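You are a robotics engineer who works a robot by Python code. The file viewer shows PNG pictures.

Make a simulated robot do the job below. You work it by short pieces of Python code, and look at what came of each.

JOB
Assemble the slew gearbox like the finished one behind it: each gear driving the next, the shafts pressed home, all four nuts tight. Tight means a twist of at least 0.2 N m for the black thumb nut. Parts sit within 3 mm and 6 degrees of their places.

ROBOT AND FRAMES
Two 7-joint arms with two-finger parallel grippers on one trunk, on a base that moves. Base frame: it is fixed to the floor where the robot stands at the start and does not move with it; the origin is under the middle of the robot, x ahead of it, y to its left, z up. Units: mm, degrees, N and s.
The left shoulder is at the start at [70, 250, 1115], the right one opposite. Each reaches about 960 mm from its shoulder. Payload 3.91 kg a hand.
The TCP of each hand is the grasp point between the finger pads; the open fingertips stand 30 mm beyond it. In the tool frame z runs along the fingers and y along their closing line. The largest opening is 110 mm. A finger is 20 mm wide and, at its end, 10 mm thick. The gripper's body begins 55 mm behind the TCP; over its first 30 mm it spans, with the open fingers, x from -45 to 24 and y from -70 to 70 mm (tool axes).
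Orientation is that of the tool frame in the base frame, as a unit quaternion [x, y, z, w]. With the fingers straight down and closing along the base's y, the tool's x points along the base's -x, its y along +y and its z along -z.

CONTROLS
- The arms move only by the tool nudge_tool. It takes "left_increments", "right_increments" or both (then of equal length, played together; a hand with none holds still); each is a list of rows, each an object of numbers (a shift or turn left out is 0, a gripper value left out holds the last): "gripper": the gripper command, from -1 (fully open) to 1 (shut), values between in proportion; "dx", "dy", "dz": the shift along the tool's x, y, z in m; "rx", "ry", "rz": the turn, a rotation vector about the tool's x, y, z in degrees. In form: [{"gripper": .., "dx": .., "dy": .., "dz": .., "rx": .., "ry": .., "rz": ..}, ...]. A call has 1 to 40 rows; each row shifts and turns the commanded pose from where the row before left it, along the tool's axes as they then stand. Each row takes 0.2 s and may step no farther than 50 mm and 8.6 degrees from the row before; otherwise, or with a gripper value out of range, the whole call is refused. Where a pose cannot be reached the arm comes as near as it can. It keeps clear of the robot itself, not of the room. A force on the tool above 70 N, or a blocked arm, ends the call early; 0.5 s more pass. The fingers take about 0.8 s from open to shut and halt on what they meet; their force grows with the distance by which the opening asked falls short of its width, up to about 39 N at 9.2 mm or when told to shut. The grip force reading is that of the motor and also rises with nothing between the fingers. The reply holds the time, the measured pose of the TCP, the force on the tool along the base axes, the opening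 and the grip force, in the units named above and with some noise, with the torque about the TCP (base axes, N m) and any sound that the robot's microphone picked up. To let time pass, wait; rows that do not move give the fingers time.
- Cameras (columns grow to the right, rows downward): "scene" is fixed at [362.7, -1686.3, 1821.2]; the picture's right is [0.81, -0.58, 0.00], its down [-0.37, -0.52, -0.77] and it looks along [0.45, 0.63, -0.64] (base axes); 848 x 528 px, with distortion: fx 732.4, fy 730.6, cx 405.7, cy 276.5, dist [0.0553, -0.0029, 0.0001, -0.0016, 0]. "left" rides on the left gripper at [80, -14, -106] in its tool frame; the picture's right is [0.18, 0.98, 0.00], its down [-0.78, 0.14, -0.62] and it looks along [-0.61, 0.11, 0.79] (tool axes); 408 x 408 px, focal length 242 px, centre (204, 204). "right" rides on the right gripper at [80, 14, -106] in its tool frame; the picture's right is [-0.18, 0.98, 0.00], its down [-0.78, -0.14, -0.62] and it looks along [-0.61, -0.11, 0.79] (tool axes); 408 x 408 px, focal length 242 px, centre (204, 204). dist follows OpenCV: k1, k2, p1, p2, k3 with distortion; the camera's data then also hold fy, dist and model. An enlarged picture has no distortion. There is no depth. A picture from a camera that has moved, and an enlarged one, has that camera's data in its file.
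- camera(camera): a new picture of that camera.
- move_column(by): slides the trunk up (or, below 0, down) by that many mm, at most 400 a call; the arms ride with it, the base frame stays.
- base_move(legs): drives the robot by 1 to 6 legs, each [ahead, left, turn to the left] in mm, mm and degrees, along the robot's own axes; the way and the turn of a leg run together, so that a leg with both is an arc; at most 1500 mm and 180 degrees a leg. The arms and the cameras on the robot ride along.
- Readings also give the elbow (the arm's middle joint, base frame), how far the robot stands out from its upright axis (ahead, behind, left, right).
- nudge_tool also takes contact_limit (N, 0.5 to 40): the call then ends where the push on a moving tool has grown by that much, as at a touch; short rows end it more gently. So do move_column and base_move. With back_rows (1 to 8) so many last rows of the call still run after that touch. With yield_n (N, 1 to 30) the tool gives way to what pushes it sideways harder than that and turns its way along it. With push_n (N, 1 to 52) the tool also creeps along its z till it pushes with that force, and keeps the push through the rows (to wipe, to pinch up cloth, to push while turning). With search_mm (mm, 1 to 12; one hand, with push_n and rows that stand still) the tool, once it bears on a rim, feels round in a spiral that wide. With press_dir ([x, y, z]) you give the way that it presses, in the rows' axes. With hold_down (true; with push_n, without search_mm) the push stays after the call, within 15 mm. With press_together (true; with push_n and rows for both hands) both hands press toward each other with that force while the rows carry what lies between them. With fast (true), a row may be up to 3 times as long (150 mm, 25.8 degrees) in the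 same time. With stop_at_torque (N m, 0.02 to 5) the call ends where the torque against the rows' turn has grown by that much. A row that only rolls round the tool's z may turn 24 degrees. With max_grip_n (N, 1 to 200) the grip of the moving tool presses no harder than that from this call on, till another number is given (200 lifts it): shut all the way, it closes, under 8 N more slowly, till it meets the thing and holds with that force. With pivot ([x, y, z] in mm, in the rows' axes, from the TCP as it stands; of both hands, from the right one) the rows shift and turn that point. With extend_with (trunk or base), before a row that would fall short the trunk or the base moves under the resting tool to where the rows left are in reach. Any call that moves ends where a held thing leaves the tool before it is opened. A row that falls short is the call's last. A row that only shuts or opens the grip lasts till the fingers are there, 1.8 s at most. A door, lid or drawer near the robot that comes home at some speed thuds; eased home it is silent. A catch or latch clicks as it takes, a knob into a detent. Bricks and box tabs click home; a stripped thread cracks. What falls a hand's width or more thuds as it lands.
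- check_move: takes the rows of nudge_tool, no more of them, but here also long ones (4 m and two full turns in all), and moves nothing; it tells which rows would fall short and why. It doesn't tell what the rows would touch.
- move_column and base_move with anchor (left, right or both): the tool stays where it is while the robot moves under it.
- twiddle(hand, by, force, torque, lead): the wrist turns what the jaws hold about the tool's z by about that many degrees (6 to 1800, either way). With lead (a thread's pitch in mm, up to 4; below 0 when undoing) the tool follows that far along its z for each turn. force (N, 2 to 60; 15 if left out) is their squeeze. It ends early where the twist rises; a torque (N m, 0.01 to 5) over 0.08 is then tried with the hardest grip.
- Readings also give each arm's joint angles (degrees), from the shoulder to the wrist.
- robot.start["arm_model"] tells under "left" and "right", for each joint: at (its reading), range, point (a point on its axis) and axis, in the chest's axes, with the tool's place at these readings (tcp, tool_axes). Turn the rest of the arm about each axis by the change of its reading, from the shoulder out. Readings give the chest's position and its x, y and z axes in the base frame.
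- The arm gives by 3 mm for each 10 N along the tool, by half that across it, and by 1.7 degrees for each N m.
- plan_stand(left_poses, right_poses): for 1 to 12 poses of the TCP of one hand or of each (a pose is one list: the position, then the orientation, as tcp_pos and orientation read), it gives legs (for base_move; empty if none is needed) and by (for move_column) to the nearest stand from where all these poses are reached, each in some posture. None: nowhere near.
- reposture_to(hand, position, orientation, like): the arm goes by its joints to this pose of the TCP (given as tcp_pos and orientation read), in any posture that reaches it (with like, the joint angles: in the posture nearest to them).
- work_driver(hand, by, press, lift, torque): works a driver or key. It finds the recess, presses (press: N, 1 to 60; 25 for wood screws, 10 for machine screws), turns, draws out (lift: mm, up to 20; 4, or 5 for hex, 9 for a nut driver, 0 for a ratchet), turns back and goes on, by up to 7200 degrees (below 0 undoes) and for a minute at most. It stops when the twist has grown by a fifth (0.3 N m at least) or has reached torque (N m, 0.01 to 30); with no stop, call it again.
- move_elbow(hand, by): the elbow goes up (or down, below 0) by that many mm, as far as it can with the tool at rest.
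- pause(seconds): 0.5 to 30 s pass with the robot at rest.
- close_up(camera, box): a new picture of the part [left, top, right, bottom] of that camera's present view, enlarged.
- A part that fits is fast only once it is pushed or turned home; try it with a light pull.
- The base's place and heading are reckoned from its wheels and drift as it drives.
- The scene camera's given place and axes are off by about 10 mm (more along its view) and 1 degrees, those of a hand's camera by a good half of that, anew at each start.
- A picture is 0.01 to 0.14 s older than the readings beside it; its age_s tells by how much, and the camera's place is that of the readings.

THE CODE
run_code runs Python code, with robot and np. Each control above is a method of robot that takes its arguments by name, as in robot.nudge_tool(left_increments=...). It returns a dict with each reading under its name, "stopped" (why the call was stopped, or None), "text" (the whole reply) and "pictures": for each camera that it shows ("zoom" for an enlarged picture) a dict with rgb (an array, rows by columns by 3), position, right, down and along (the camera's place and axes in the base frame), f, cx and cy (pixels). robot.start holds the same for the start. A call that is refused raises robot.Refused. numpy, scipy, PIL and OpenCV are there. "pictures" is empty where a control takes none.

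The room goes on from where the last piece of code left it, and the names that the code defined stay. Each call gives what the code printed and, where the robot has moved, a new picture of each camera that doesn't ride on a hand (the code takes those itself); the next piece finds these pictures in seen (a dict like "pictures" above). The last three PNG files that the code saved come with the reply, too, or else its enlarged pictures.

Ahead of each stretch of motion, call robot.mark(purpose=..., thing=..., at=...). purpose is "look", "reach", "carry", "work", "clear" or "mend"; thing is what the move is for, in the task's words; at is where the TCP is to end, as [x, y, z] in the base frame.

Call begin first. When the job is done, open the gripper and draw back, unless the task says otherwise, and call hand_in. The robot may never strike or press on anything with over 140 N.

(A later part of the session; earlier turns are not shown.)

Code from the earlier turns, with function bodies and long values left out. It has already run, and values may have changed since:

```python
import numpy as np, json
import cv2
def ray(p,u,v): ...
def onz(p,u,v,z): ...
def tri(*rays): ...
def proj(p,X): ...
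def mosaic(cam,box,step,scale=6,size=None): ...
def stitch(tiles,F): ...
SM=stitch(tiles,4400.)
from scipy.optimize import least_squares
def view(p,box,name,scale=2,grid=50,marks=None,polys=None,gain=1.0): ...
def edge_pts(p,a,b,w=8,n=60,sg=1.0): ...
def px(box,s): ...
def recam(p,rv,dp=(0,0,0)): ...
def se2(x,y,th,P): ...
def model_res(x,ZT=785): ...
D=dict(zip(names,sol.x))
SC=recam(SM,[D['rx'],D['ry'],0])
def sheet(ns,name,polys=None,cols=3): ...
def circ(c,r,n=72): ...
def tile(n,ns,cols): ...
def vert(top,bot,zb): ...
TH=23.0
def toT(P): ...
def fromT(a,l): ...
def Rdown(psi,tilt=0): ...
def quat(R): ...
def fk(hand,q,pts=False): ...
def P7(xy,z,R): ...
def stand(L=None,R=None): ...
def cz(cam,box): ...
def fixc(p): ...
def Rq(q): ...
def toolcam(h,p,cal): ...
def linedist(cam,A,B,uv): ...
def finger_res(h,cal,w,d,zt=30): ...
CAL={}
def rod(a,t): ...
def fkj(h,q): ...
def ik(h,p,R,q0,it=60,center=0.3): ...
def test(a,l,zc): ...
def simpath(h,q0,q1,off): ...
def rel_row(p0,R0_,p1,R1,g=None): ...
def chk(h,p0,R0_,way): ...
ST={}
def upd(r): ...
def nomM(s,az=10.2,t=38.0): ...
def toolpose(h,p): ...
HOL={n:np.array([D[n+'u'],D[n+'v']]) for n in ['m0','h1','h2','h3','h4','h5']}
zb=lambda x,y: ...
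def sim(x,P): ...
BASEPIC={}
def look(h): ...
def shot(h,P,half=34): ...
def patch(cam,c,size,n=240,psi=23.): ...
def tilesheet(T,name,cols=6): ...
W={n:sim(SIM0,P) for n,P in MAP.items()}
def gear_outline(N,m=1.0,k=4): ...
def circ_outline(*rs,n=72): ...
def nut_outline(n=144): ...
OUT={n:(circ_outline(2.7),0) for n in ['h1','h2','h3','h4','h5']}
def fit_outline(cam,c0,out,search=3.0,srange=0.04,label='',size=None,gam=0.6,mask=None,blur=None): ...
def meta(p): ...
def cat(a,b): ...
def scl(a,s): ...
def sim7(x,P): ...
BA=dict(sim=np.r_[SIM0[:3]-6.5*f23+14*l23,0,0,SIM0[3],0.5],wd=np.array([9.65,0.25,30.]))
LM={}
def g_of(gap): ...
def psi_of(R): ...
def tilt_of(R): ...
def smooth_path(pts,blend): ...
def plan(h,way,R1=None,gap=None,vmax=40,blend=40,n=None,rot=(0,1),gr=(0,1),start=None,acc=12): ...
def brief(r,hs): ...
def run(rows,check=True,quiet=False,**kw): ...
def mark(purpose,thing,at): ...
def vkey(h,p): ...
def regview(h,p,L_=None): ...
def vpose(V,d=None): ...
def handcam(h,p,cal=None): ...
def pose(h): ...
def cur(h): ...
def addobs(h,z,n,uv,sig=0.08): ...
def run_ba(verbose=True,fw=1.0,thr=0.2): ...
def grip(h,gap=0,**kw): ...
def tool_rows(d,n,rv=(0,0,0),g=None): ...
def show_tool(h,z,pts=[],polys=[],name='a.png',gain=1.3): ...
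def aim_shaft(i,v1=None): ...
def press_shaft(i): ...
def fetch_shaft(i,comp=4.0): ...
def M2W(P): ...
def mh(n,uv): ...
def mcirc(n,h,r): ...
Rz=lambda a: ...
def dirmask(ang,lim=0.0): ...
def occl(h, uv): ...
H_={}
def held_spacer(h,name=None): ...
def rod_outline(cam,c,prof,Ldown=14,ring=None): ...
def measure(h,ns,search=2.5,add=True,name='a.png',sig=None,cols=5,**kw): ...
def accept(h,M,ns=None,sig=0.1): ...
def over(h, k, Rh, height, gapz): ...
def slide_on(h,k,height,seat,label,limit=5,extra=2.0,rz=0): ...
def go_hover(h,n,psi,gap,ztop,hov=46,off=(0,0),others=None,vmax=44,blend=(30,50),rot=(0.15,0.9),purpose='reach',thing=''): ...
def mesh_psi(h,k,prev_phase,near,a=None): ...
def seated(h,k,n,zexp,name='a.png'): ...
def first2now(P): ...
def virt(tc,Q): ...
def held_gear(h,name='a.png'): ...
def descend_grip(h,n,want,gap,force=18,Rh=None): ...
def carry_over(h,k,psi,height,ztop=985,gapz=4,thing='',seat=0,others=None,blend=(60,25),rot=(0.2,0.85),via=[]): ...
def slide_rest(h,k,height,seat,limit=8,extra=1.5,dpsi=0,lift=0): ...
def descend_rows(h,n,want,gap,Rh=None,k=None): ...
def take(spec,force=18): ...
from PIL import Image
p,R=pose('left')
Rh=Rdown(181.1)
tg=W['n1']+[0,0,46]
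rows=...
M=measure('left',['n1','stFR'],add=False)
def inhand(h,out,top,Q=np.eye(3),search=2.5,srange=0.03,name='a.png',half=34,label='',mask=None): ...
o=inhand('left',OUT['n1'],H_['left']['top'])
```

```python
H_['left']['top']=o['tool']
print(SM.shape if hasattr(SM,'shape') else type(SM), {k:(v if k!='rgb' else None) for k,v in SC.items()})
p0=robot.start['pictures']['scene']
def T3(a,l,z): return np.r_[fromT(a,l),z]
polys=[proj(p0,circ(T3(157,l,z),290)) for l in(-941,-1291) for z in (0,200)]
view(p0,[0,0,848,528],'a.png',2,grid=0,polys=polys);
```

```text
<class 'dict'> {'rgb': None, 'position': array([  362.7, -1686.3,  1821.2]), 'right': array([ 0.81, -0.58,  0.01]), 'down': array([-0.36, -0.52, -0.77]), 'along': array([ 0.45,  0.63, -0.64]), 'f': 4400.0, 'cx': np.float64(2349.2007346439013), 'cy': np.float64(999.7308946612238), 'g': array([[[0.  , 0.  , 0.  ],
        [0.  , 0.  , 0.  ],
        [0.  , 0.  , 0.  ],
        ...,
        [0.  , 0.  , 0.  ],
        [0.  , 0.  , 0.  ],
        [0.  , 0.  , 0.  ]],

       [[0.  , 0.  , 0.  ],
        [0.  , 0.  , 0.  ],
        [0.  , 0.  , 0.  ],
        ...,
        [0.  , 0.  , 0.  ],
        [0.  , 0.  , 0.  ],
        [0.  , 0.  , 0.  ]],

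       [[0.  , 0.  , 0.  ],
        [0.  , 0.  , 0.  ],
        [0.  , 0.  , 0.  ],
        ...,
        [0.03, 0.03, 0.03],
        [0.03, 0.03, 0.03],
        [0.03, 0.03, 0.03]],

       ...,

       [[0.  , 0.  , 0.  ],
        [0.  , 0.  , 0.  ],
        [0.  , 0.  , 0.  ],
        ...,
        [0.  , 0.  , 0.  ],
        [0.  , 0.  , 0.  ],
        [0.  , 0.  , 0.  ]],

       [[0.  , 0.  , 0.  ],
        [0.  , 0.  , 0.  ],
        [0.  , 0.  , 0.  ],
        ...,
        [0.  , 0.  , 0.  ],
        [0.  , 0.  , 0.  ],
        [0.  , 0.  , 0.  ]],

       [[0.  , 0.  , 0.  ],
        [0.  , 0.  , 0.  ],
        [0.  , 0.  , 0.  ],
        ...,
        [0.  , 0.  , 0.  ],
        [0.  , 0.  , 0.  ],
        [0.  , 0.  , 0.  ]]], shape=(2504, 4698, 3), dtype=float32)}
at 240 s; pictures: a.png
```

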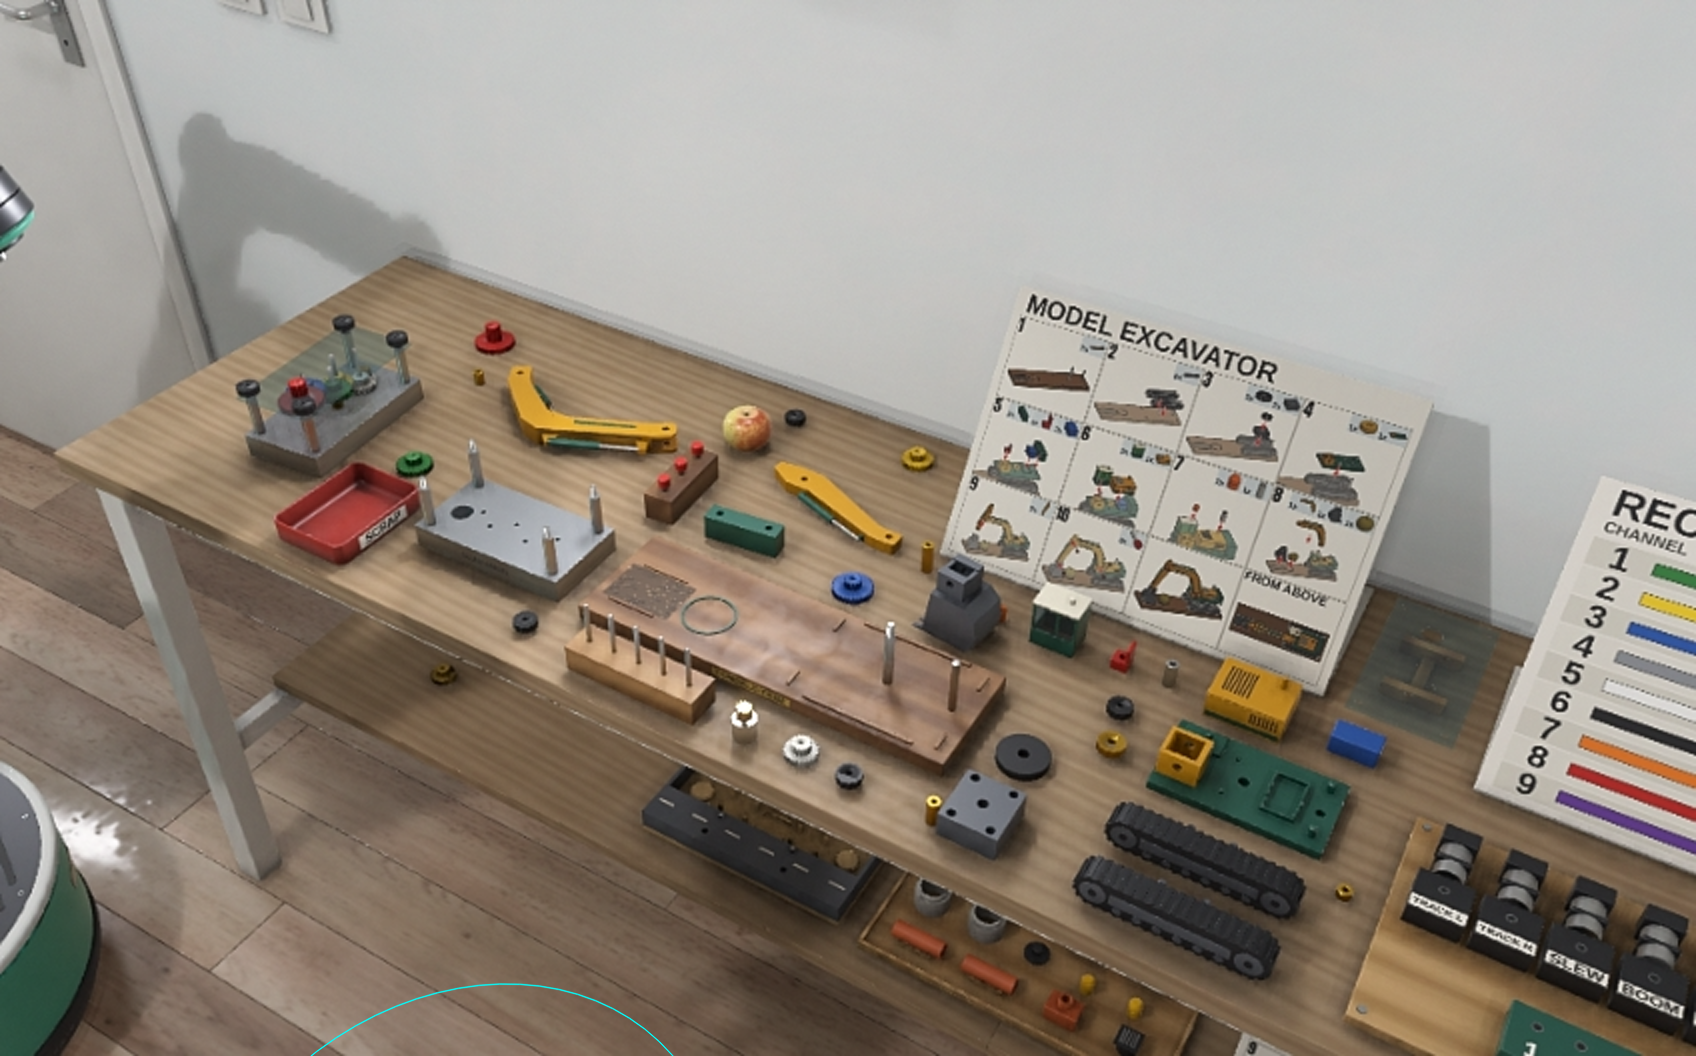

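```python
p,R=pose('left'); LW=T3(480,-480,968)
mark('carry','black thumb nut',LW)
rows=plan('left',[[p[0],p[1],968],LW],Rdown(200),blend=55,rot=(0.3,1),vmax=48,acc=11)
r=run({'left':rows})
o=inhand('left',OUT['n1'],H_['left']['top'],name=None); print(o['tool'],o['scale'],o['phase'])
print(ST['robot x, y, heading'],ST['stands out'])
PRE_ODO=dict(ST)
cc=M2W(np.array([D['cx'],D['cy'],785+D['cz']])); print('cover',cc,toT(cc))
mark('reach','clear cover',np.r_[fromT(838,-1652),842])
r=upd(robot.base_move(legs=[[0,-350,0]])); print(r['text'])
pr_=look('right'); pl_=look('left')
Image.fromarray(np.hstack([pl_['rgb'],pr_['rgb']])).resize((1632,816),Image.LANCZOS).save('b.png')
```

```text
t=243.4 stopped=None
 left: F=[0.5, 0.7, -0.1] T=[0.02, -0.05, 0.0] gap=24.5 gf=15.4 q=[47.6, 97.5, -78.1, 131.3, -107.6, 64.0, 35.5] el=[301.8, -187.9, 1321.7]
 extra: {"left joints allow a turn about the tool's z of": [200.0, -130.0]}
  left pose [ 628.88 -253.08  965.7 ] psi -160.00 tilt [0.15 0.34]
[-0.77  0.06 20.87] 0.9884246789027433 14.350412251793626
[512.6, -805.0, 22.8] [591.0, 290.0, 723.0, 675.0]
cover [ 1447.86 -1180.59   821.11] [  871.47 -1652.46]
t: 246.1
left_tcp_pos: [766.4, -576.8, 966.7]
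left_orientation: [0.985, 0.173, 0.002, -0.001]
left_force: [-0.7, 0.8, 0.4]
left_torque: [-0.02, -0.03, 0.01]
left_finger_gap: 24.5
left_gripper_force: 15.2
left_joint angles: [47.6, 97.6, -78.1, 131.1, -107.1, 63.8, 35.1]
left_elbow: [440.0, -509.6, 1323.5]
right_tcp_pos: [1282.1, -1252.4, 999.0]
right_orientation: [-0.19, 0.982, -0.001, 0.0]
right_force: [0.0, 0.5, -0.1]
right_torque: [0.03, 0.02, 0.02]
right_finger_gap: 108.0
right_gripper_force: 0.0
right_joint angles: [78.8, 64.3, -92.4, 107.5, -98.7, 79.5, -134.9]
right_elbow: [1118.7, -1580.6, 1260.2]
trunk travel left (down, up): [-734.0, 206.0]
robot x, y, heading: [648.3, -1125.8, 22.9]
stands out: [591.0, 290.0, 722.0, 676.0]
chest position: [651.6, -1125.2, 1298.7]
chest axes: [[0.9213, 0.3888, -0.0025], [-0.3888, 0.9213, 0.0003], [0.0024, 0.0007, 1.0]]
at 246 s; pictures: scene, b.png
```

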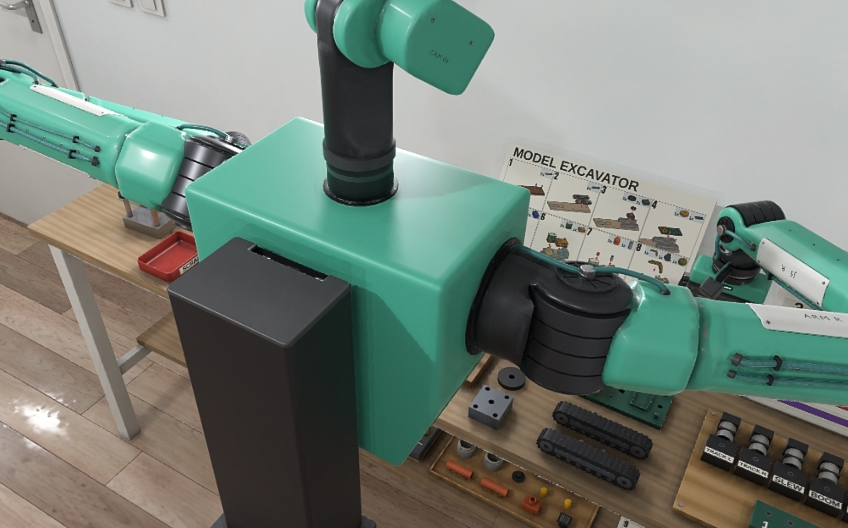

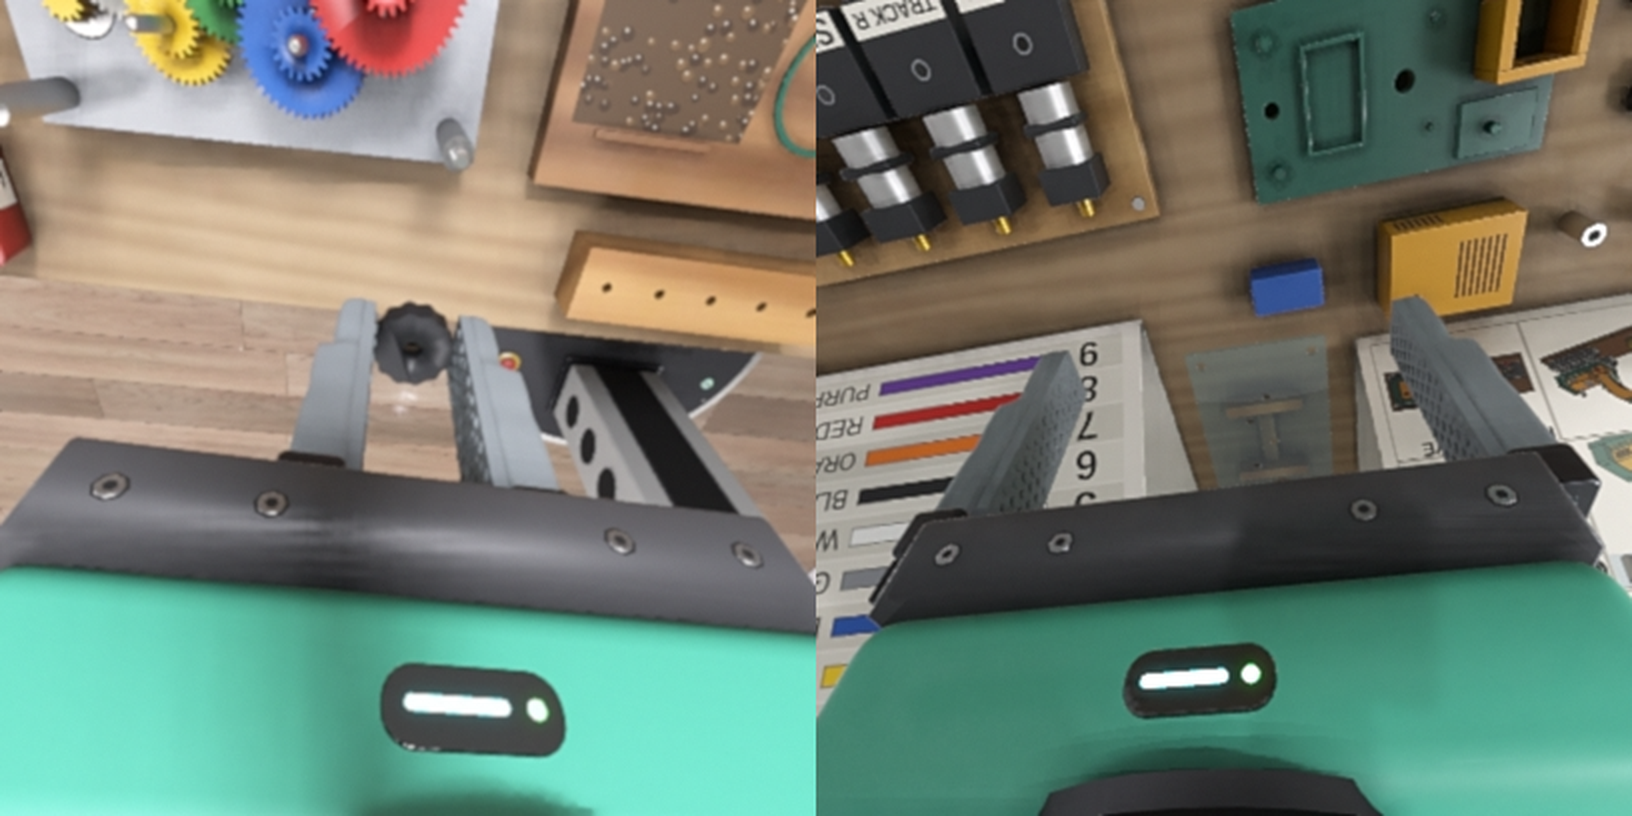

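```python
def cov_pts(c,th,uv):
    a=np.radians(th); uv=np.atleast_2d(uv); return np.c_[c[0]+uv[:,0]*np.cos(a)-uv[:,1]*np.sin(a),c[1]+uv[:,0]*np.sin(a)+uv[:,1]*np.cos(a),np.full(len(uv),c[2])]
RECT=np.array([[-93,-50],[-93,50],[93,50],[93,-50],[-93,-50.]])
z1=cz('right',[150,140,290,280]); c1=handcam('right',z1)
cc=np.array([1447.86,-1180.59,820.4]); cth=22.2
polys=[proj(c1,cov_pts(cc,cth,RECT))]+[proj(c1,circ(q,4)) for q in cov_pts(cc,cth,[[-82,40],[-82,-40]])]
view(z1,[0,0,408,408],'a.png',3,grid=25,polys=polys,gain=1.3)
z1b=cz('right',[180,160,264,244]); c1b=handcam('right',z1b)
img,to3,to2=patch(c1b,cov_pts(cc,cth,[-40,0])[0],160,960,psi=cth)
for P in [cov_pts(cc,cth,RECT)]: cv2.polylines(img,[(to2(P)*16).astype(np.int32)],False,(0,255,255),1,cv2.LINE_AA,4)
Image.fromarray(img).save('b.png')
```

```text
at 246 s; pictures: a.png, b.png
```

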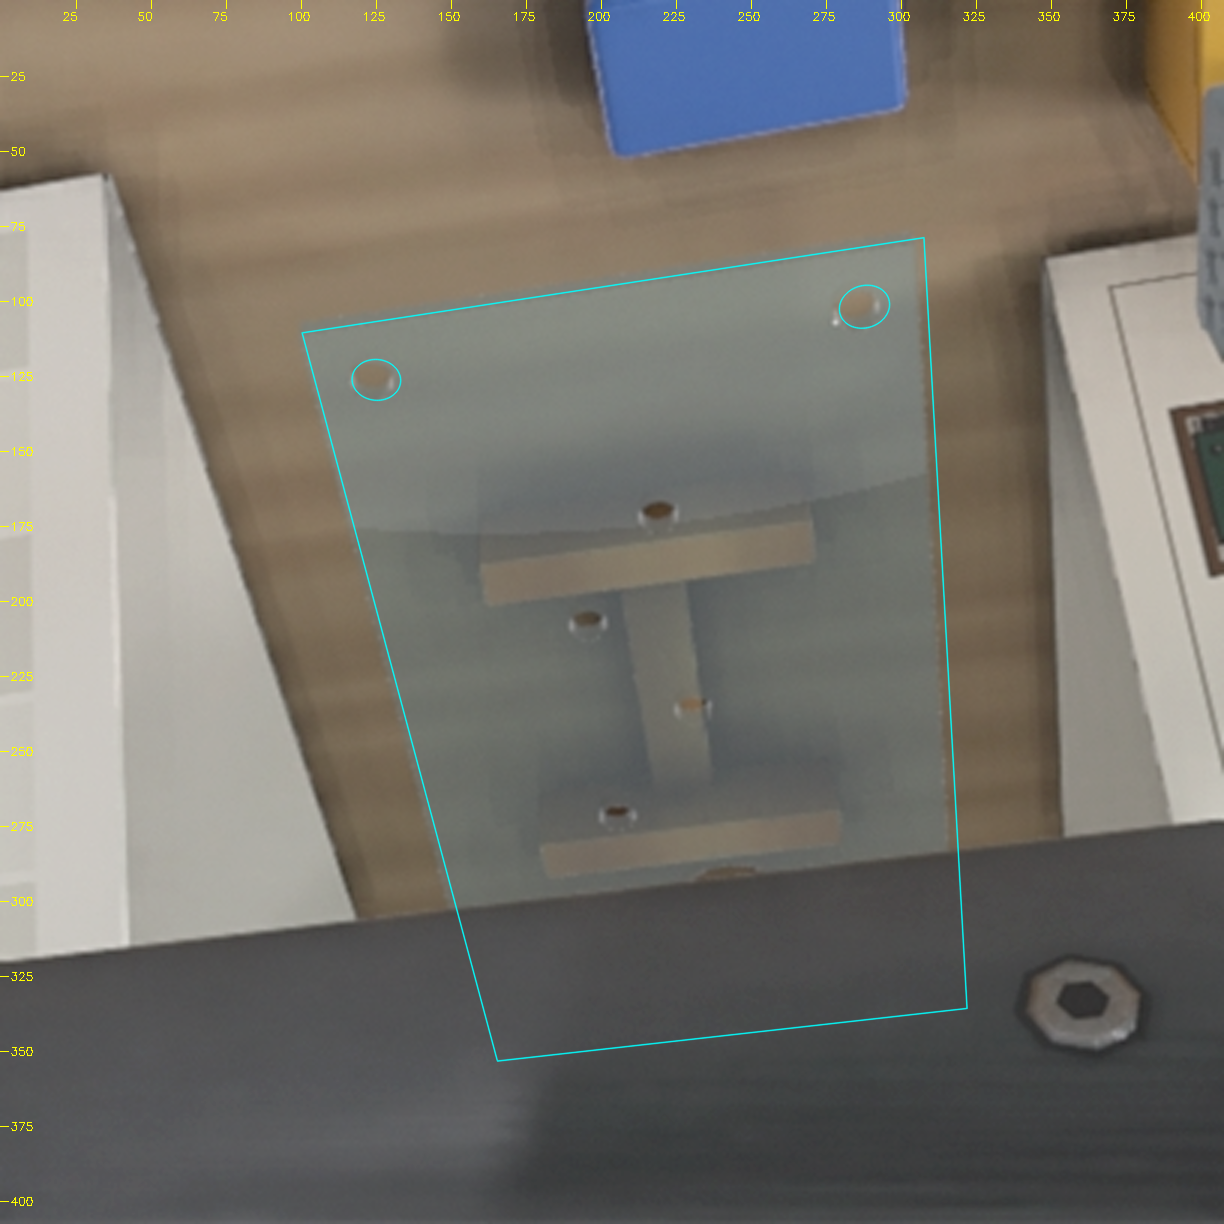

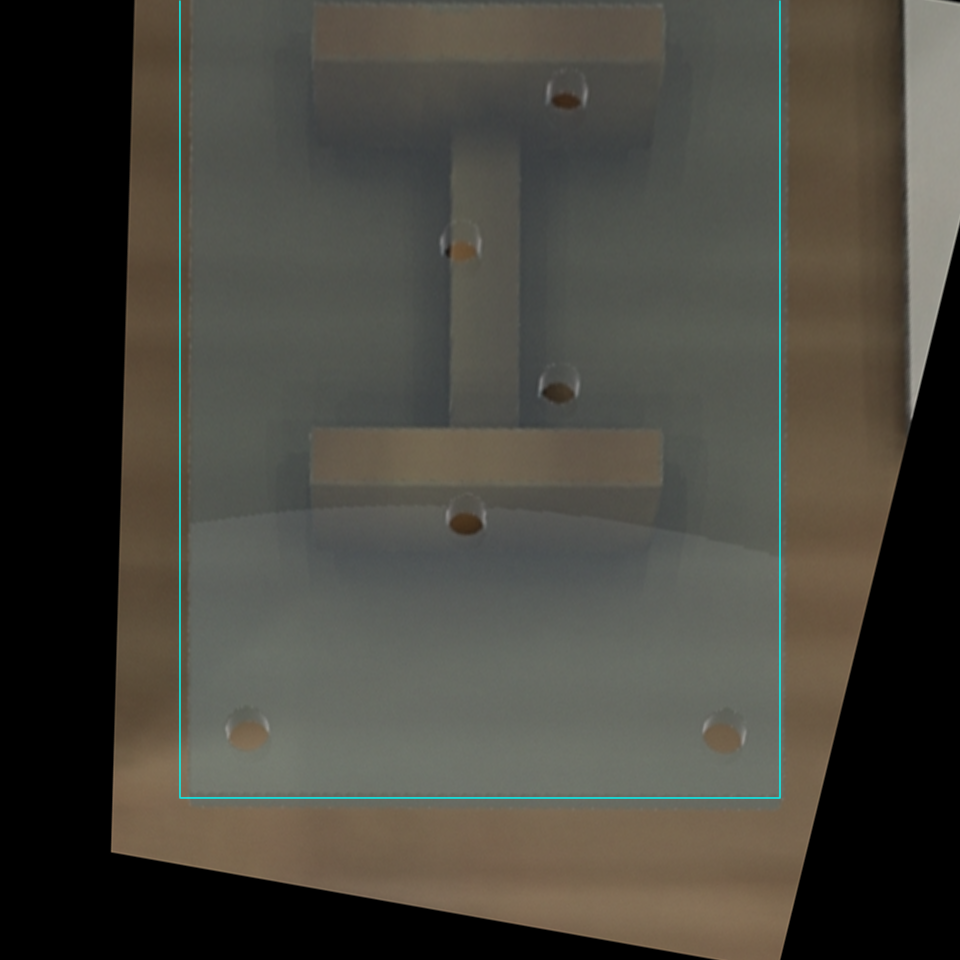

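```python
COV={'FL':(-82,-40),'BL':(-82,40),'h1':tuple(HOL['h1']*0.988),'h2':tuple(HOL['h2']*0.988),'h3':tuple(HOL['h3']*0.988),'h4':tuple(HOL['h4']*0.988)}
px={'BL':(247,728),'FL':(724,731),'h1':(466,514),'h2':(559,383),'h3':(461,241),'h4':(566,90)}
A=np.array([COV[k] for k in px]); B=np.array([to3(*px[k])[:2] for k in px])
def fit2d(A,B,scale=False):
    a,b=A.mean(0),B.mean(0); za=(A-a)@[1,1j]; zb=(B-b)@[1,1j]; k=(zb*za.conj()).sum()/(abs(za)**2).sum(); s=abs(k); k=k if scale else k/s
    t=b@[1,1j]-k*(a@[1,1j]); e=zb-k*za; return np.array([t.real,t.imag]),np.degrees(np.angle(k)),s,np.c_[e.real,e.imag]
t,th,s,e=fit2d(A,B); print(t,th,s,e)
cc=np.r_[t,820.4]; cth=th
def tocov(P): return Rz(-cth)@(np.asarray(P)-np.r_[cc[:2],0])
for nm,pts in dict(p2=[(37,58),(70,157),(119,305)],p1=[(348,86),(350,180),(354,278)]).items():
    print(nm,[np.round(tocov(onz(c1,u,v,800)),1) for u,v in pts])
def onv(cam,u,v,vv):
    o,d=ray(cam,u,v); o=tocov(o); d=Rz(-cth)@d; return o+d*(vv-o[1])/d[1]
print(tocov(c1['position']), tocov(cur('right')[0]))
print([onv(c1,u,v,-80) for u,v in[(35,58),(38,180),(43,315)]]); print([onv(c1,u,v,76) for u,v in[(348,86),(370,180),(391,275)]])
print(toT(cc))
```

```text
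[ 1448.74 -1181.83] 21.891395879032967 0.9965335799563513 [[ 0.1  -0.18]
 [-0.15  0.25]
 [ 0.37 -0.  ]
 [ 0.1   0.03]
 [-0.16 -0.19]
 [-0.26  0.1 ]]
p2 [array([-115.9,  -77.3,  800. ]), array([-54.8, -76. , 800. ]), array([ 65.1, -73.7, 800. ])]
p1 [array([-73.9,  73.8, 800. ]), array([-13. ,  74.4, 800. ]), array([ 65.5,  76.3, 800. ])]
[-266.66   10.78 1113.59] [-180.58   -3.26  998.46]
[array([-113.12,  -80.  ,  793.89]), array([-78.84, -80.  , 850.92]), array([-44.1 , -80.  , 903.88])]
[array([-67.17,  76.  , 789.05]), array([-43.29,  76.  , 839.43]), array([-20.27,  76.  , 881.81])]
[  871.79 -1653.95]
at 246 s; pictures: none, as the robot has not moved
```

```python
TI=20; UC=-30; ZC=22.5
Rg=Rdown(cth,TI); print(Rg[:,2], toT(Rg[:,2]))
Pc=cov_pts(cc,cth,[UC,0])[0]-[0,0,1.5]; Pg=Pc-Rg@[0,0,ZC]; print(Pg,toT(Pg))
def chest(ST_):
    return np.array(ST_['chest position']),np.array(ST_['chest axes']).T
cp,cR=chest(ST)
print(ik('right',cR.T@(Pg-cp),cR.T@Rg,ST['right_joint angles']))
hc=np.mean([W[n] for n in('stFL','stBL','stBR','stFR')],0); 
A=np.array([(-82,-40),(-82,40),(82,40),(82,-40)]+[COV[k] for k in('h1','h2','h3','h4')]); B=np.array([W[n][:2] for n in('stFL','stBL','stBR','stFR','t1','t2','t3','t4')])
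t,hth,s,e=fit2d(A,B); print(t,hth,s,e)
Rp=Rdown(hth,TI); Pp=cov_pts(np.r_[t,878.8],hth,[UC,0])[0]-Rp@[0,0,ZC]
for back in(350,380,410):
    cp2=cp+np.r_[fromT(0,back),0]
    for dz in(0,80):
        q=np.array([95,10,-93,100,-90,90,-10.]); print(back,dz,ik('right',cR.T@(Pp+[0,0,dz]-cp2),cR.T@Rp,q))
```

```text
[ 0.32  0.13 -0.94] [ 0.34 -0.01]
[ 1413.76 -1195.89   840.04] [  834.1  -1653.22]
(array([  68.54,   47.5 ,  -99.63,   78.46, -115.95,   47.09, -135.09]), np.float64(2.0100943880768568e-13), np.float64(36.91356480760405), array([ 330.31, -530.01, -104.94]))
[ 812.51 -478.65] -65.38422437052299 1.0004670825227766 [[-0.02  0.19]
 [-0.04  0.26]
 [-0.04  0.05]
 [ 0.04  0.08]
 [ 0.05 -0.18]
 [-0.01 -0.11]
 [ 0.01 -0.13]
 [ 0.   -0.15]]
350 0 (array([  70.99,  -23.  , -106.67,   66.54, -101.97,   95.21,    2.41]), np.float64(5.804766584504618), np.float64(0.0), array([ 405.65,  -74.47, -120.95]))
350 80 (array([  83.21,  -23.  , -105.87,   72.77,  -90.23,   95.45,    5.36]), np.float64(3.95478982543897), np.float64(0.0), array([423.69, -74.29, -46.07]))
380 0 (array([  73.36,  -19.36, -108.45,   73.22, -100.07,   93.46,    4.89]), np.float64(2.2568196893156024e-13), np.float64(3.6446921583120897), array([ 420.18,  -97.91, -110.33]))
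380 80 (array([  85.3 ,  -19.35, -107.33,   79.16,  -88.83,   93.45,    7.35]), np.float64(5.569554534330387e-13), np.float64(3.6539528207782404), array([435.5 , -97.74, -34.23]))
410 0 (array([  75.12,  -15.36, -109.75,   79.23,  -99.26,   92.06,    6.83]), np.float64(2.957211736089196e-13), np.float64(7.642731547817613), array([ 432.65, -124.28, -102.16]))
410 80 (array([  86.89,  -15.43, -108.47,   84.99,  -88.29,   91.84,    8.94]), np.float64(5.573742977833561e-13), np.float64(7.571151363315936), array([ 445.75, -123.55,  -24.78]))
at 246 s; pictures: none, as the robot has not moved
```

```python
def evalstand(a,l,hd,cz_=1298,verbose=True):
    cp=T3(a,l,cz_)+Rz(TH+hd)@[3,0,0]; cR=Rz(TH+hd); out=[]
    def t(h,nm,P,R,q0):
        q,err,m,el=ik(h,cR.T@(P-cp),cR.T@R,q0); out.append((h[0],nm,round(err,1),round(m,1),np.round(q).astype(int).tolist(),np.round(np.r_[toT(cR@el+cp),(cR@el+cp)[2]]).tolist()))
    q=np.array([85,0,-100,90,-90,90,0.])
    t('right','cov',Pp,Rp,q); t('right','cov+',Pp+[0,0,80],Rp,q)
    for n,dz in(('n2',21),('n4',21),('n3',21),('stFR',25),('stBR',25),('stBL',25)):
        t('right',n,W[n]+[0,0,dz],Rdown(-50),np.array([70,30,-95,90,-110,80,-50.]))
    for n,dz in(('n3',21),('stFL',25),('stBL',25)):
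        t('left',n,W[n]+[0,0,dz],Rdown(170),np.array([60,40,-95,100,-110,80,0.]))
    print((a,l,hd))
    for o in out: print('  ',o)
evalstand(157,-930,15); evalstand(157,-960,20); evalstand(157,-870,0)
p0=robot.start['pictures']['scene']
leg=onz(p0,132.5,439,0); print('leg',toT(leg))
for z in(200,250,300,350,400): print(z,toT(onz(p0,138,339,z)),toT(onz(p0,118,366,z)))
```

```text
(157, -930, 15)
   ('r', 'cov', np.float64(0.0), np.float64(16.7), [78, -6, -110, 82, -95, 89, 15], [644.0, -992.0, 1208.0])
   ('r', 'cov+', np.float64(0.0), np.float64(17.0), [88, -6, -110, 88, -85, 90, 17], [654.0, -991.0, 1283.0])
   ('r', 'n2', np.float64(0.0), np.float64(9.4), [16, 85, -79, 135, -146, 55, -24], [409.0, -1530.0, 1249.0])
   ('r', 'n4', np.float64(0.0), np.float64(47.1), [37, 87, -79, 97, -99, 49, -79], [417.0, -1530.0, 1270.0])
   ('r', 'n3', np.float64(0.0), np.float64(33.3), [69, 10, -92, 36, -98, 70, -65], [659.0, -1107.0, 1154.0])
   ('r', 'stFR', np.float64(0.0), np.float64(26.5), [74, 20, -106, 117, -114, 78, 10], [673.0, -1170.0, 1189.0])
   ('r', 'stBR', np.float64(0.0), np.float64(35.7), [75, 23, -103, 108, -110, 77, -3], [673.0, -1191.0, 1197.0])
   ('r', 'stBL', np.float64(0.0), np.float64(22.5), [75, 0, -102, 84, -103, 77, -5], [655.0, -1030.0, 1196.0])
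   ('l', 'n3', np.float64(118.3), np.float64(6.8), [66, -16, -90, 17, -106, 73, -7], [528.0, -705.0, 1148.0])
   ('l', 'stFL', np.float64(0.0), np.float64(21.8), [69, 43, -99, 122, -116, 79, 35], [368.0, -347.0, 1184.0])
   ('l', 'stBL', np.float64(0.0), np.float64(35.0), [72, 37, -99, 109, -110, 77, 28], [406.0, -371.0, 1196.0])
(157, -960, 20)
   ('r', 'cov', np.float64(0.0), np.float64(18.3), [78, -5, -110, 81, -94, 89, 16], [653.0, -989.0, 1209.0])
   ('r', 'cov+', np.float64(0.0), np.float64(18.8), [88, -4, -109, 86, -84, 90, 18], [664.0, -989.0, 1282.0])
   ('r', 'n2', np.float64(0.0), np.float64(7.2), [11, 85, -78, 137, -151, 56, -15], [457.0, -1537.0, 1245.0])
   ('r', 'n4', np.float64(0.0), np.float64(42.6), [32, 92, -79, 101, -100, 44, -73], [451.0, -1544.0, 1295.0])
   ('r', 'n3', np.float64(0.0), np.float64(38.6), [68, 16, -92, 41, -98, 70, -60], [679.0, -1128.0, 1156.0])
   ('r', 'stFR', np.float64(0.0), np.float64(27.1), [74, 21, -106, 117, -113, 78, 14], [692.0, -1161.0, 1189.0])
   ('r', 'stBR', np.float64(0.0), np.float64(35.7), [74, 25, -103, 108, -110, 77, 1], [694.0, -1187.0, 1197.0])
   ('r', 'stBL', np.float64(0.0), np.float64(24.3), [76, 1, -102, 82, -103, 76, -3], [667.0, -1027.0, 1197.0])
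   ('l', 'n3', np.float64(156.5), np.float64(6.7), [66, -16, -91, 17, -106, 73, -9], [506.0, -705.0, 1146.0])
   ('l', 'stFL', np.float64(0.0), np.float64(25.5), [70, 41, -99, 118, -114, 79, 29], [331.0, -368.0, 1188.0])
   ('l', 'stBL', np.float64(0.0), np.float64(38.4), [73, 34, -99, 105, -108, 77, 21], [375.0, -394.0, 1198.0])
(157, -870, 0)
   ('r', 'cov', np.float64(0.0), np.float64(9.1), [76, -14, -110, 81, -99, 92, 7], [597.0, -1004.0, 1198.0])
   ('r', 'cov+', np.float64(0.0), np.float64(9.0), [87, -14, -109, 87, -88, 91, 9], [609.0, -1003.0, 1276.0])
   ('r', 'n2', np.float64(0.0), np.float64(16.9), [31, 78, -80, 127, -132, 61, -48], [282.0, -1506.0, 1213.0])
   ('r', 'n4', np.float64(0.0), np.float64(53.5), [52, 69, -82, 83, -100, 61, -91], [354.0, -1486.0, 1205.0])
   ('r', 'n3', np.float64(19.5), np.float64(0.0), [68, -16, -89, 2, -98, 70, -88], [578.0, -989.0, 1159.0])
   ('r', 'stFR', np.float64(0.0), np.float64(29.3), [75, 13, -107, 115, -112, 78, -1], [604.0, -1193.0, 1191.0])
   ('r', 'stBR', np.float64(0.0), np.float64(37.2), [76, 14, -104, 104, -108, 77, -14], [605.0, -1198.0, 1199.0])
   ('r', 'stBL', np.float64(0.0), np.float64(14.0), [74, -9, -102, 81, -104, 78, -13], [602.0, -1037.0, 1187.0])
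   ('l', 'n3', np.float64(36.0), np.float64(11.5), [68, -11, -89, 17, -102, 71, -3], [585.0, -718.0, 1152.0])
   ('l', 'stFL', np.float64(0.0), np.float64(12.7), [62, 52, -96, 131, -122, 81, 50], [459.0, -317.0, 1173.0])
   ('l', 'stBL', np.float64(0.0), np.float64(24.4), [67, 48, -96, 120, -115, 78, 41], [484.0, -332.0, 1189.0])
leg [ 450.39 -245.76]
200 [ 644.43 -123.42] [ 532.81 -160.55]
250 [ 614.53 -171.85] [ 506.35 -207.85]
300 [ 584.63 -220.29] [ 479.89 -255.14]
350 [ 554.73 -268.73] [ 453.44 -302.43]
400 [ 524.83 -317.17] [ 426.98 -349.72]
at 246 s; pictures: none, as the robot has not moved
```

```python
mark('reach','clear cover',Pg)
rows=plan('right',[Pg-Rg[:,2]*125,Pg-Rg[:,2]*42],Rg,gap=107.5,blend=50,rot=(0,0.6),vmax=36,acc=9)
r=run({'right':rows})
Image.fromarray(BASEPIC['right']['rgb']).resize((816,816),Image.LANCZOS).save('b.png')
def cover_sheet(h,c,th,keys,name='a.png',size=20):
    T=[];out={}
    for k in keys:
        P=cov_pts(c,th,COV[k])[0]; uv=proj(handcam(h,BASEPIC[h]),P)
        if uv.min()<8 or uv.max()>400 or occl(h,uv): print('skip',k); continue
        z=shot(h,P); o=fit_outline(handcam(h,z),P,(circ_outline(3.65 if k[0] in 'FB' else 3.35),0),search=2.5,srange=0.05,label=k); o['z']=z; out[k]=o; T.append(o['vis'])
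    tilesheet(T,name,min(3,len(T))); return out
Mc=cover_sheet('right',cc,cth,['BL','FL','h1','h2','h3','h4'])
for k,o in Mc.items(): print(k,tocov(o['c'])[:2]-COV[k],o['scale'])
```

```text
t=248.3 stopped=None
 right: F=[0.5, 0.8, 0.8] T=[0.02, -0.01, 0.02] gap=108.0 gf=0.0 q=[69.1, 52.0, -94.8, 86.6, -118.0, 53.3, -133.8] el=[1151.7, -1512.8, 1201.1]
 extra: {"right joints allow a turn about the tool's z of": [350.0, -40.0]}
  right pose [ 1401.24 -1201.26   880.2 ] psi 21.94 tilt [18.61  7.2 ]
BL [ 0.26 -0.74] 0.9813344305236293
FL [0.35 0.1 ] 0.9825637656218258
h1 [ 0.54 -0.45] 0.9916369744075536
h2 [ 0.45 -0.34] 1.0033227935653841
h3 [-0.17 -0.38] 1.0091485993257137
h4 [ 0.29 -0.29] 1.0065199623082945
at 248 s; pictures: scene, b.png, a.png
```

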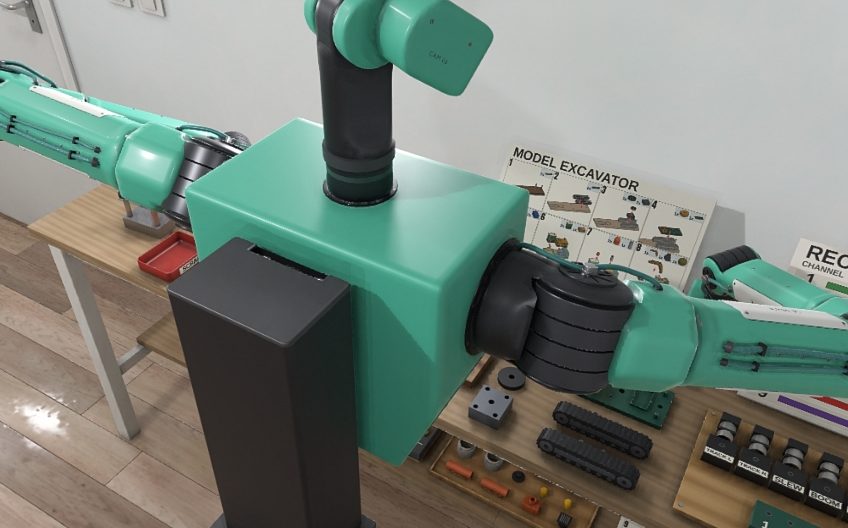

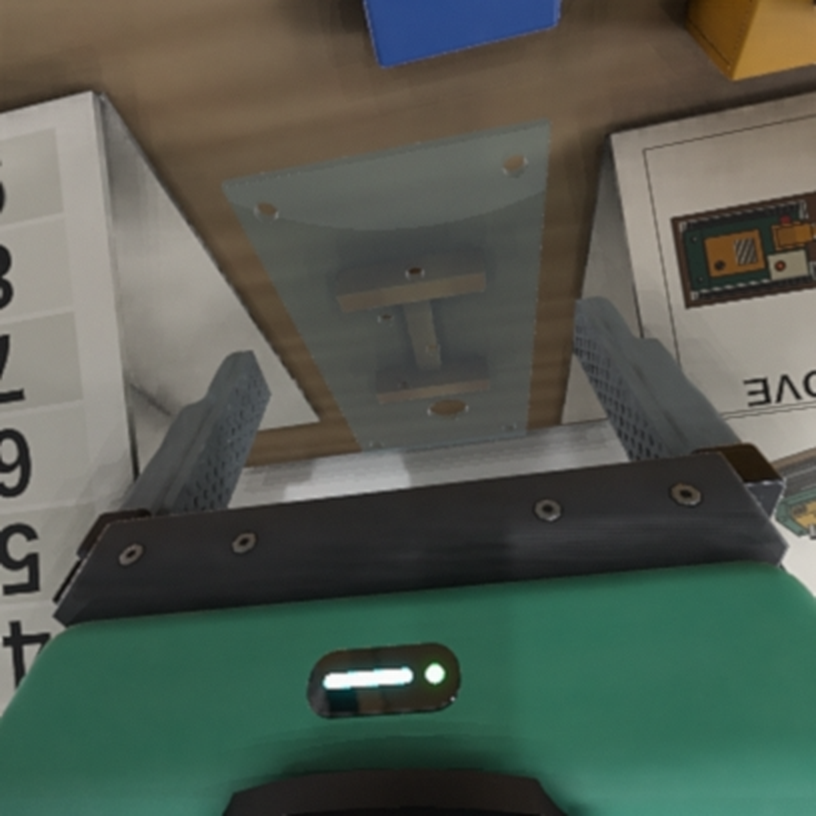

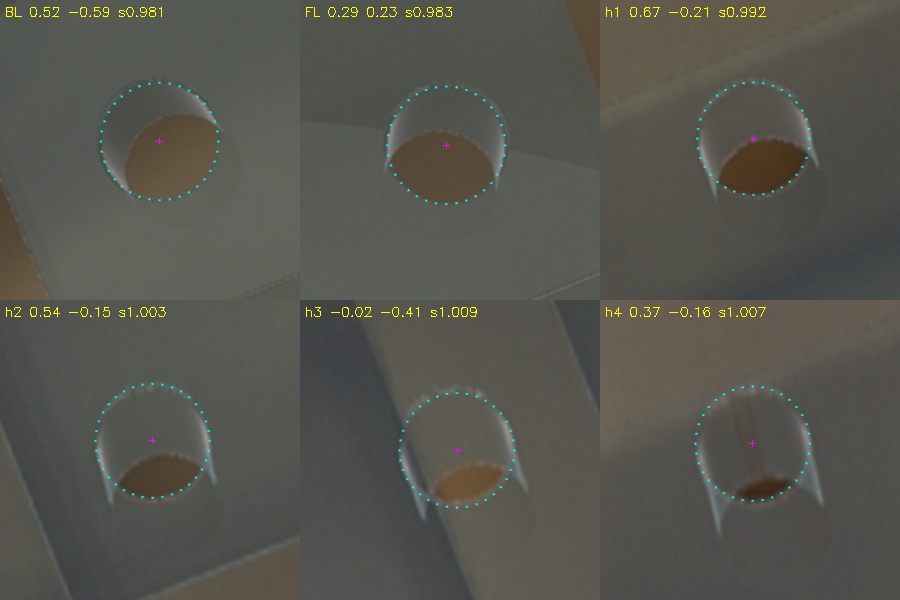

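```python
COV.update(BR=(82,40),FR=(82,-40),h5=tuple(HOL['h5']*0.988))
def fitcov(h,Mc,c,th,w=None):
    cams={k:handcam(h,o['z']) for k,o in Mc.items()}
    def res(x):
        return np.concatenate([(onz(cams[k],*o['uv'],x[2])-cov_pts(x[:3],x[3],COV[k])[0])[:2]*(w or {}).get(k,1) for k,o in Mc.items()])
    s=least_squares(res,np.r_[c,th],loss='soft_l1',f_scale=0.15); return s.x,s.fun.reshape(-1,2)
x,e=fitcov('right',Mc,cc,cth); print(x,e)
z2=cz('right',[160,160,280,240]); c2=handcam('right',z2)
img,to3,to2=patch(c2,cov_pts(x[:3],x[3],[45,0])[0],120,960,psi=x[3])
for P in [cov_pts(x[:3],x[3],RECT)]+[circ(cov_pts(x[:3],x[3],COV[k])[0],r_) for k,r_ in(('BR',3.65),('FR',3.65),('h5',12),('h4',3.35),('h3',3.35))]: cv2.polylines(img,[(to2(P)*16).astype(np.int32)],False,(0,255,255),1,cv2.LINE_AA,4)
Image.fromarray(img).save('b.png')
print(tocov(cur('right')[0]),tocov(x[:3]))
```

```text
[ 1449.61 -1181.9    819.92    21.94] [[-0.09 -0.25]
 [-0.28  0.28]
 [ 0.21  0.02]
 [ 0.17  0.04]
 [-0.32 -0.16]
 [ 0.17  0.05]]
[-51.32  -0.31 880.2 ] [  0.78  -0.39 819.92]
at 248 s; pictures: b.png
```

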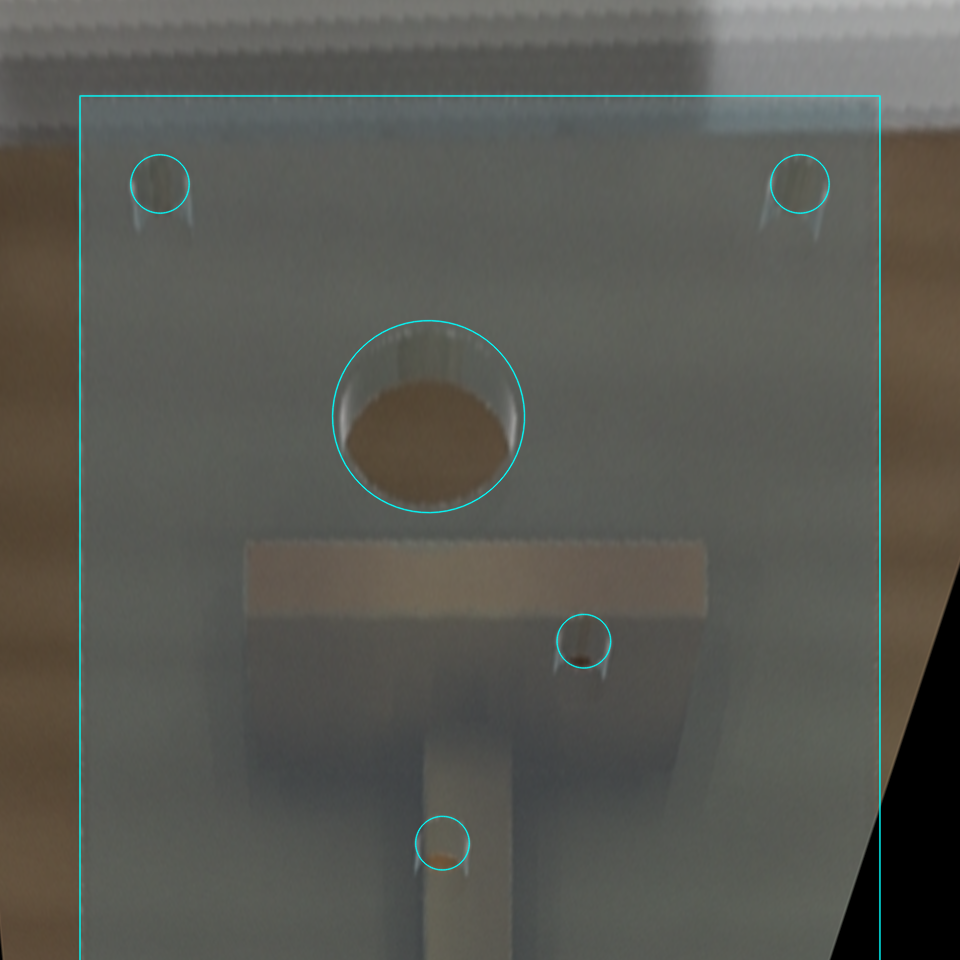

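```python
cc=x[:3].copy(); cth=x[3]; Rg=Rdown(cth,TI)
Pc=cov_pts(cc,cth,[UC,0])[0]-[0,0,1.5]; Pg=Pc-Rg@[0,0,ZC]
rows=plan('right',[Pg],Rg,vmax=10,acc=4,start=cur('right'))
r=run({'right':rows},contact_limit=6)
assert not r['stopped']
Mc=cover_sheet('right',cc,cth,['BL','FL','h1','h2','h3'])
x2,e=fitcov('right',Mc,cc,cth); print(x2,e, tocov(cur('right')[0]))
Image.fromarray(BASEPIC['right']['rgb']).resize((816,816),Image.LANCZOS).save('b.png')
```

```text
t=251.1 stopped=None
 right: F=[0.6, 0.1, -0.3] T=[0.01, -0.03, 0.01] gap=108.0 gf=0.0 q=[66.1, 48.3, -95.1, 79.6, -118.1, 49.4, -135.7] el=[1154.8, -1493.9, 1180.9]
 extra: {"right joints allow a turn about the tool's z of": [350.0, -40.0]}
  right pose [ 1413.03 -1196.26   839.84] psi 22.02 tilt [18.58  7.17]
[ 1449.57 -1182.27   819.46    21.98] [[-0.14 -0.06]
 [-0.09  0.06]
 [ 0.36  0.03]
 [ 0.29  0.03]
 [-0.12 -0.08]] [-39.29   0.34 839.84]
at 251 s; pictures: scene, a.png, b.png
```

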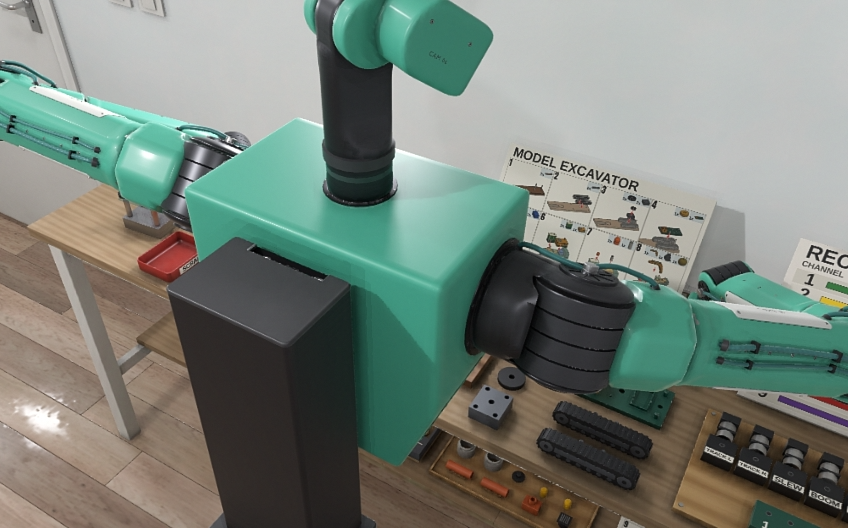

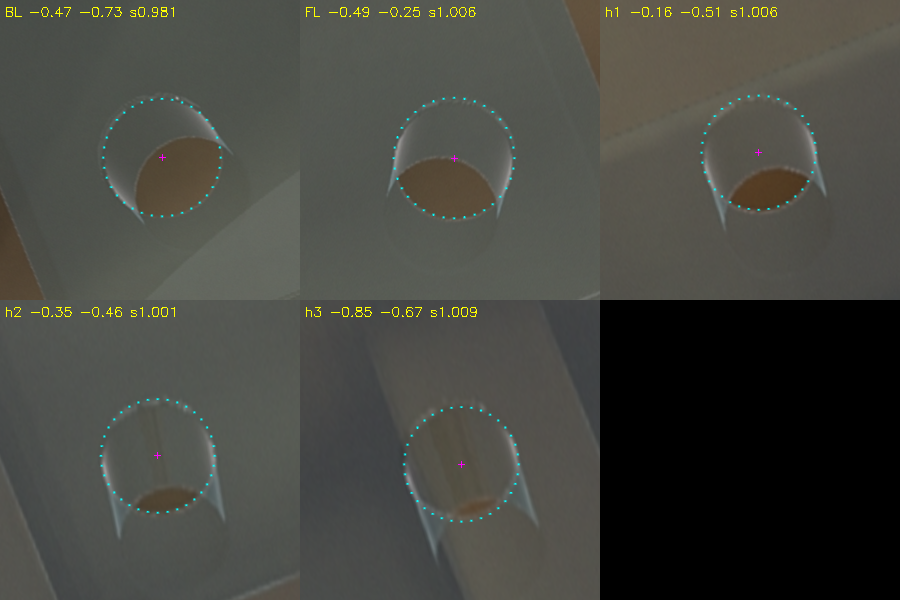

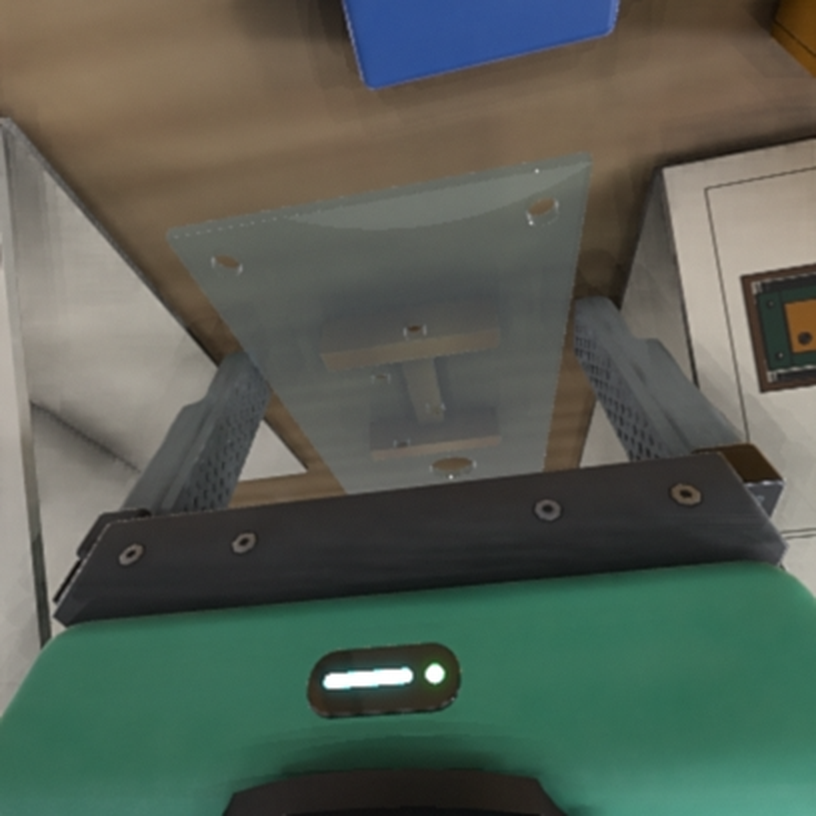

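```python
r=run({'right':[dict(gripper=1.0)]},check=False,max_grip_n=32)
Mc=cover_sheet('right',x2[:3],x2[3],['BL','FL','h1','h2','h3'])
x3,e=fitcov('right',Mc,x2[:3],x2[3]); print(x3,e)
p,R=cur('right'); CT=dict(t=R.T@(x3[:3]-p),R=R.T@Rz(x3[3])); print(CT)
MC0=Mc
```

```text
t=251.9 stopped=None
 right: F=[0.1, -0.1, -0.3] T=[-0.05, 0.03, -0.01] gap=99.9 gf=29.9 q=[66.0, 48.5, -94.9, 79.5, -117.4, 48.9, -136.2] el=[1155.8, -1492.7, 1181.7]
 extra: {'left_mean force': [-0.53, -0.12, -0.03], 'right_mean force': [0.05, -0.41, 0.06], "right joints allow a turn about the tool's z of": [350.0, -40.0]}
  right pose [ 1413.93 -1196.17   840.75] psi 21.81 tilt [18.4   7.69]
[ 1449.15 -1181.79   820.87    21.8 ] [[-0.04 -0.6 ]
 [-0.31  0.32]
 [ 0.09 -0.14]
 [-0.02  0.03]
 [ 0.2   0.1 ]]
{'t': array([-28.93,   0.04,  31.71]), 'R': array([[-0.94, -0.  , -0.34],
       [-0.  ,  1.  ,  0.01],
       [ 0.34,  0.01, -0.94]])}
at 252 s; pictures: scene, a.png
```

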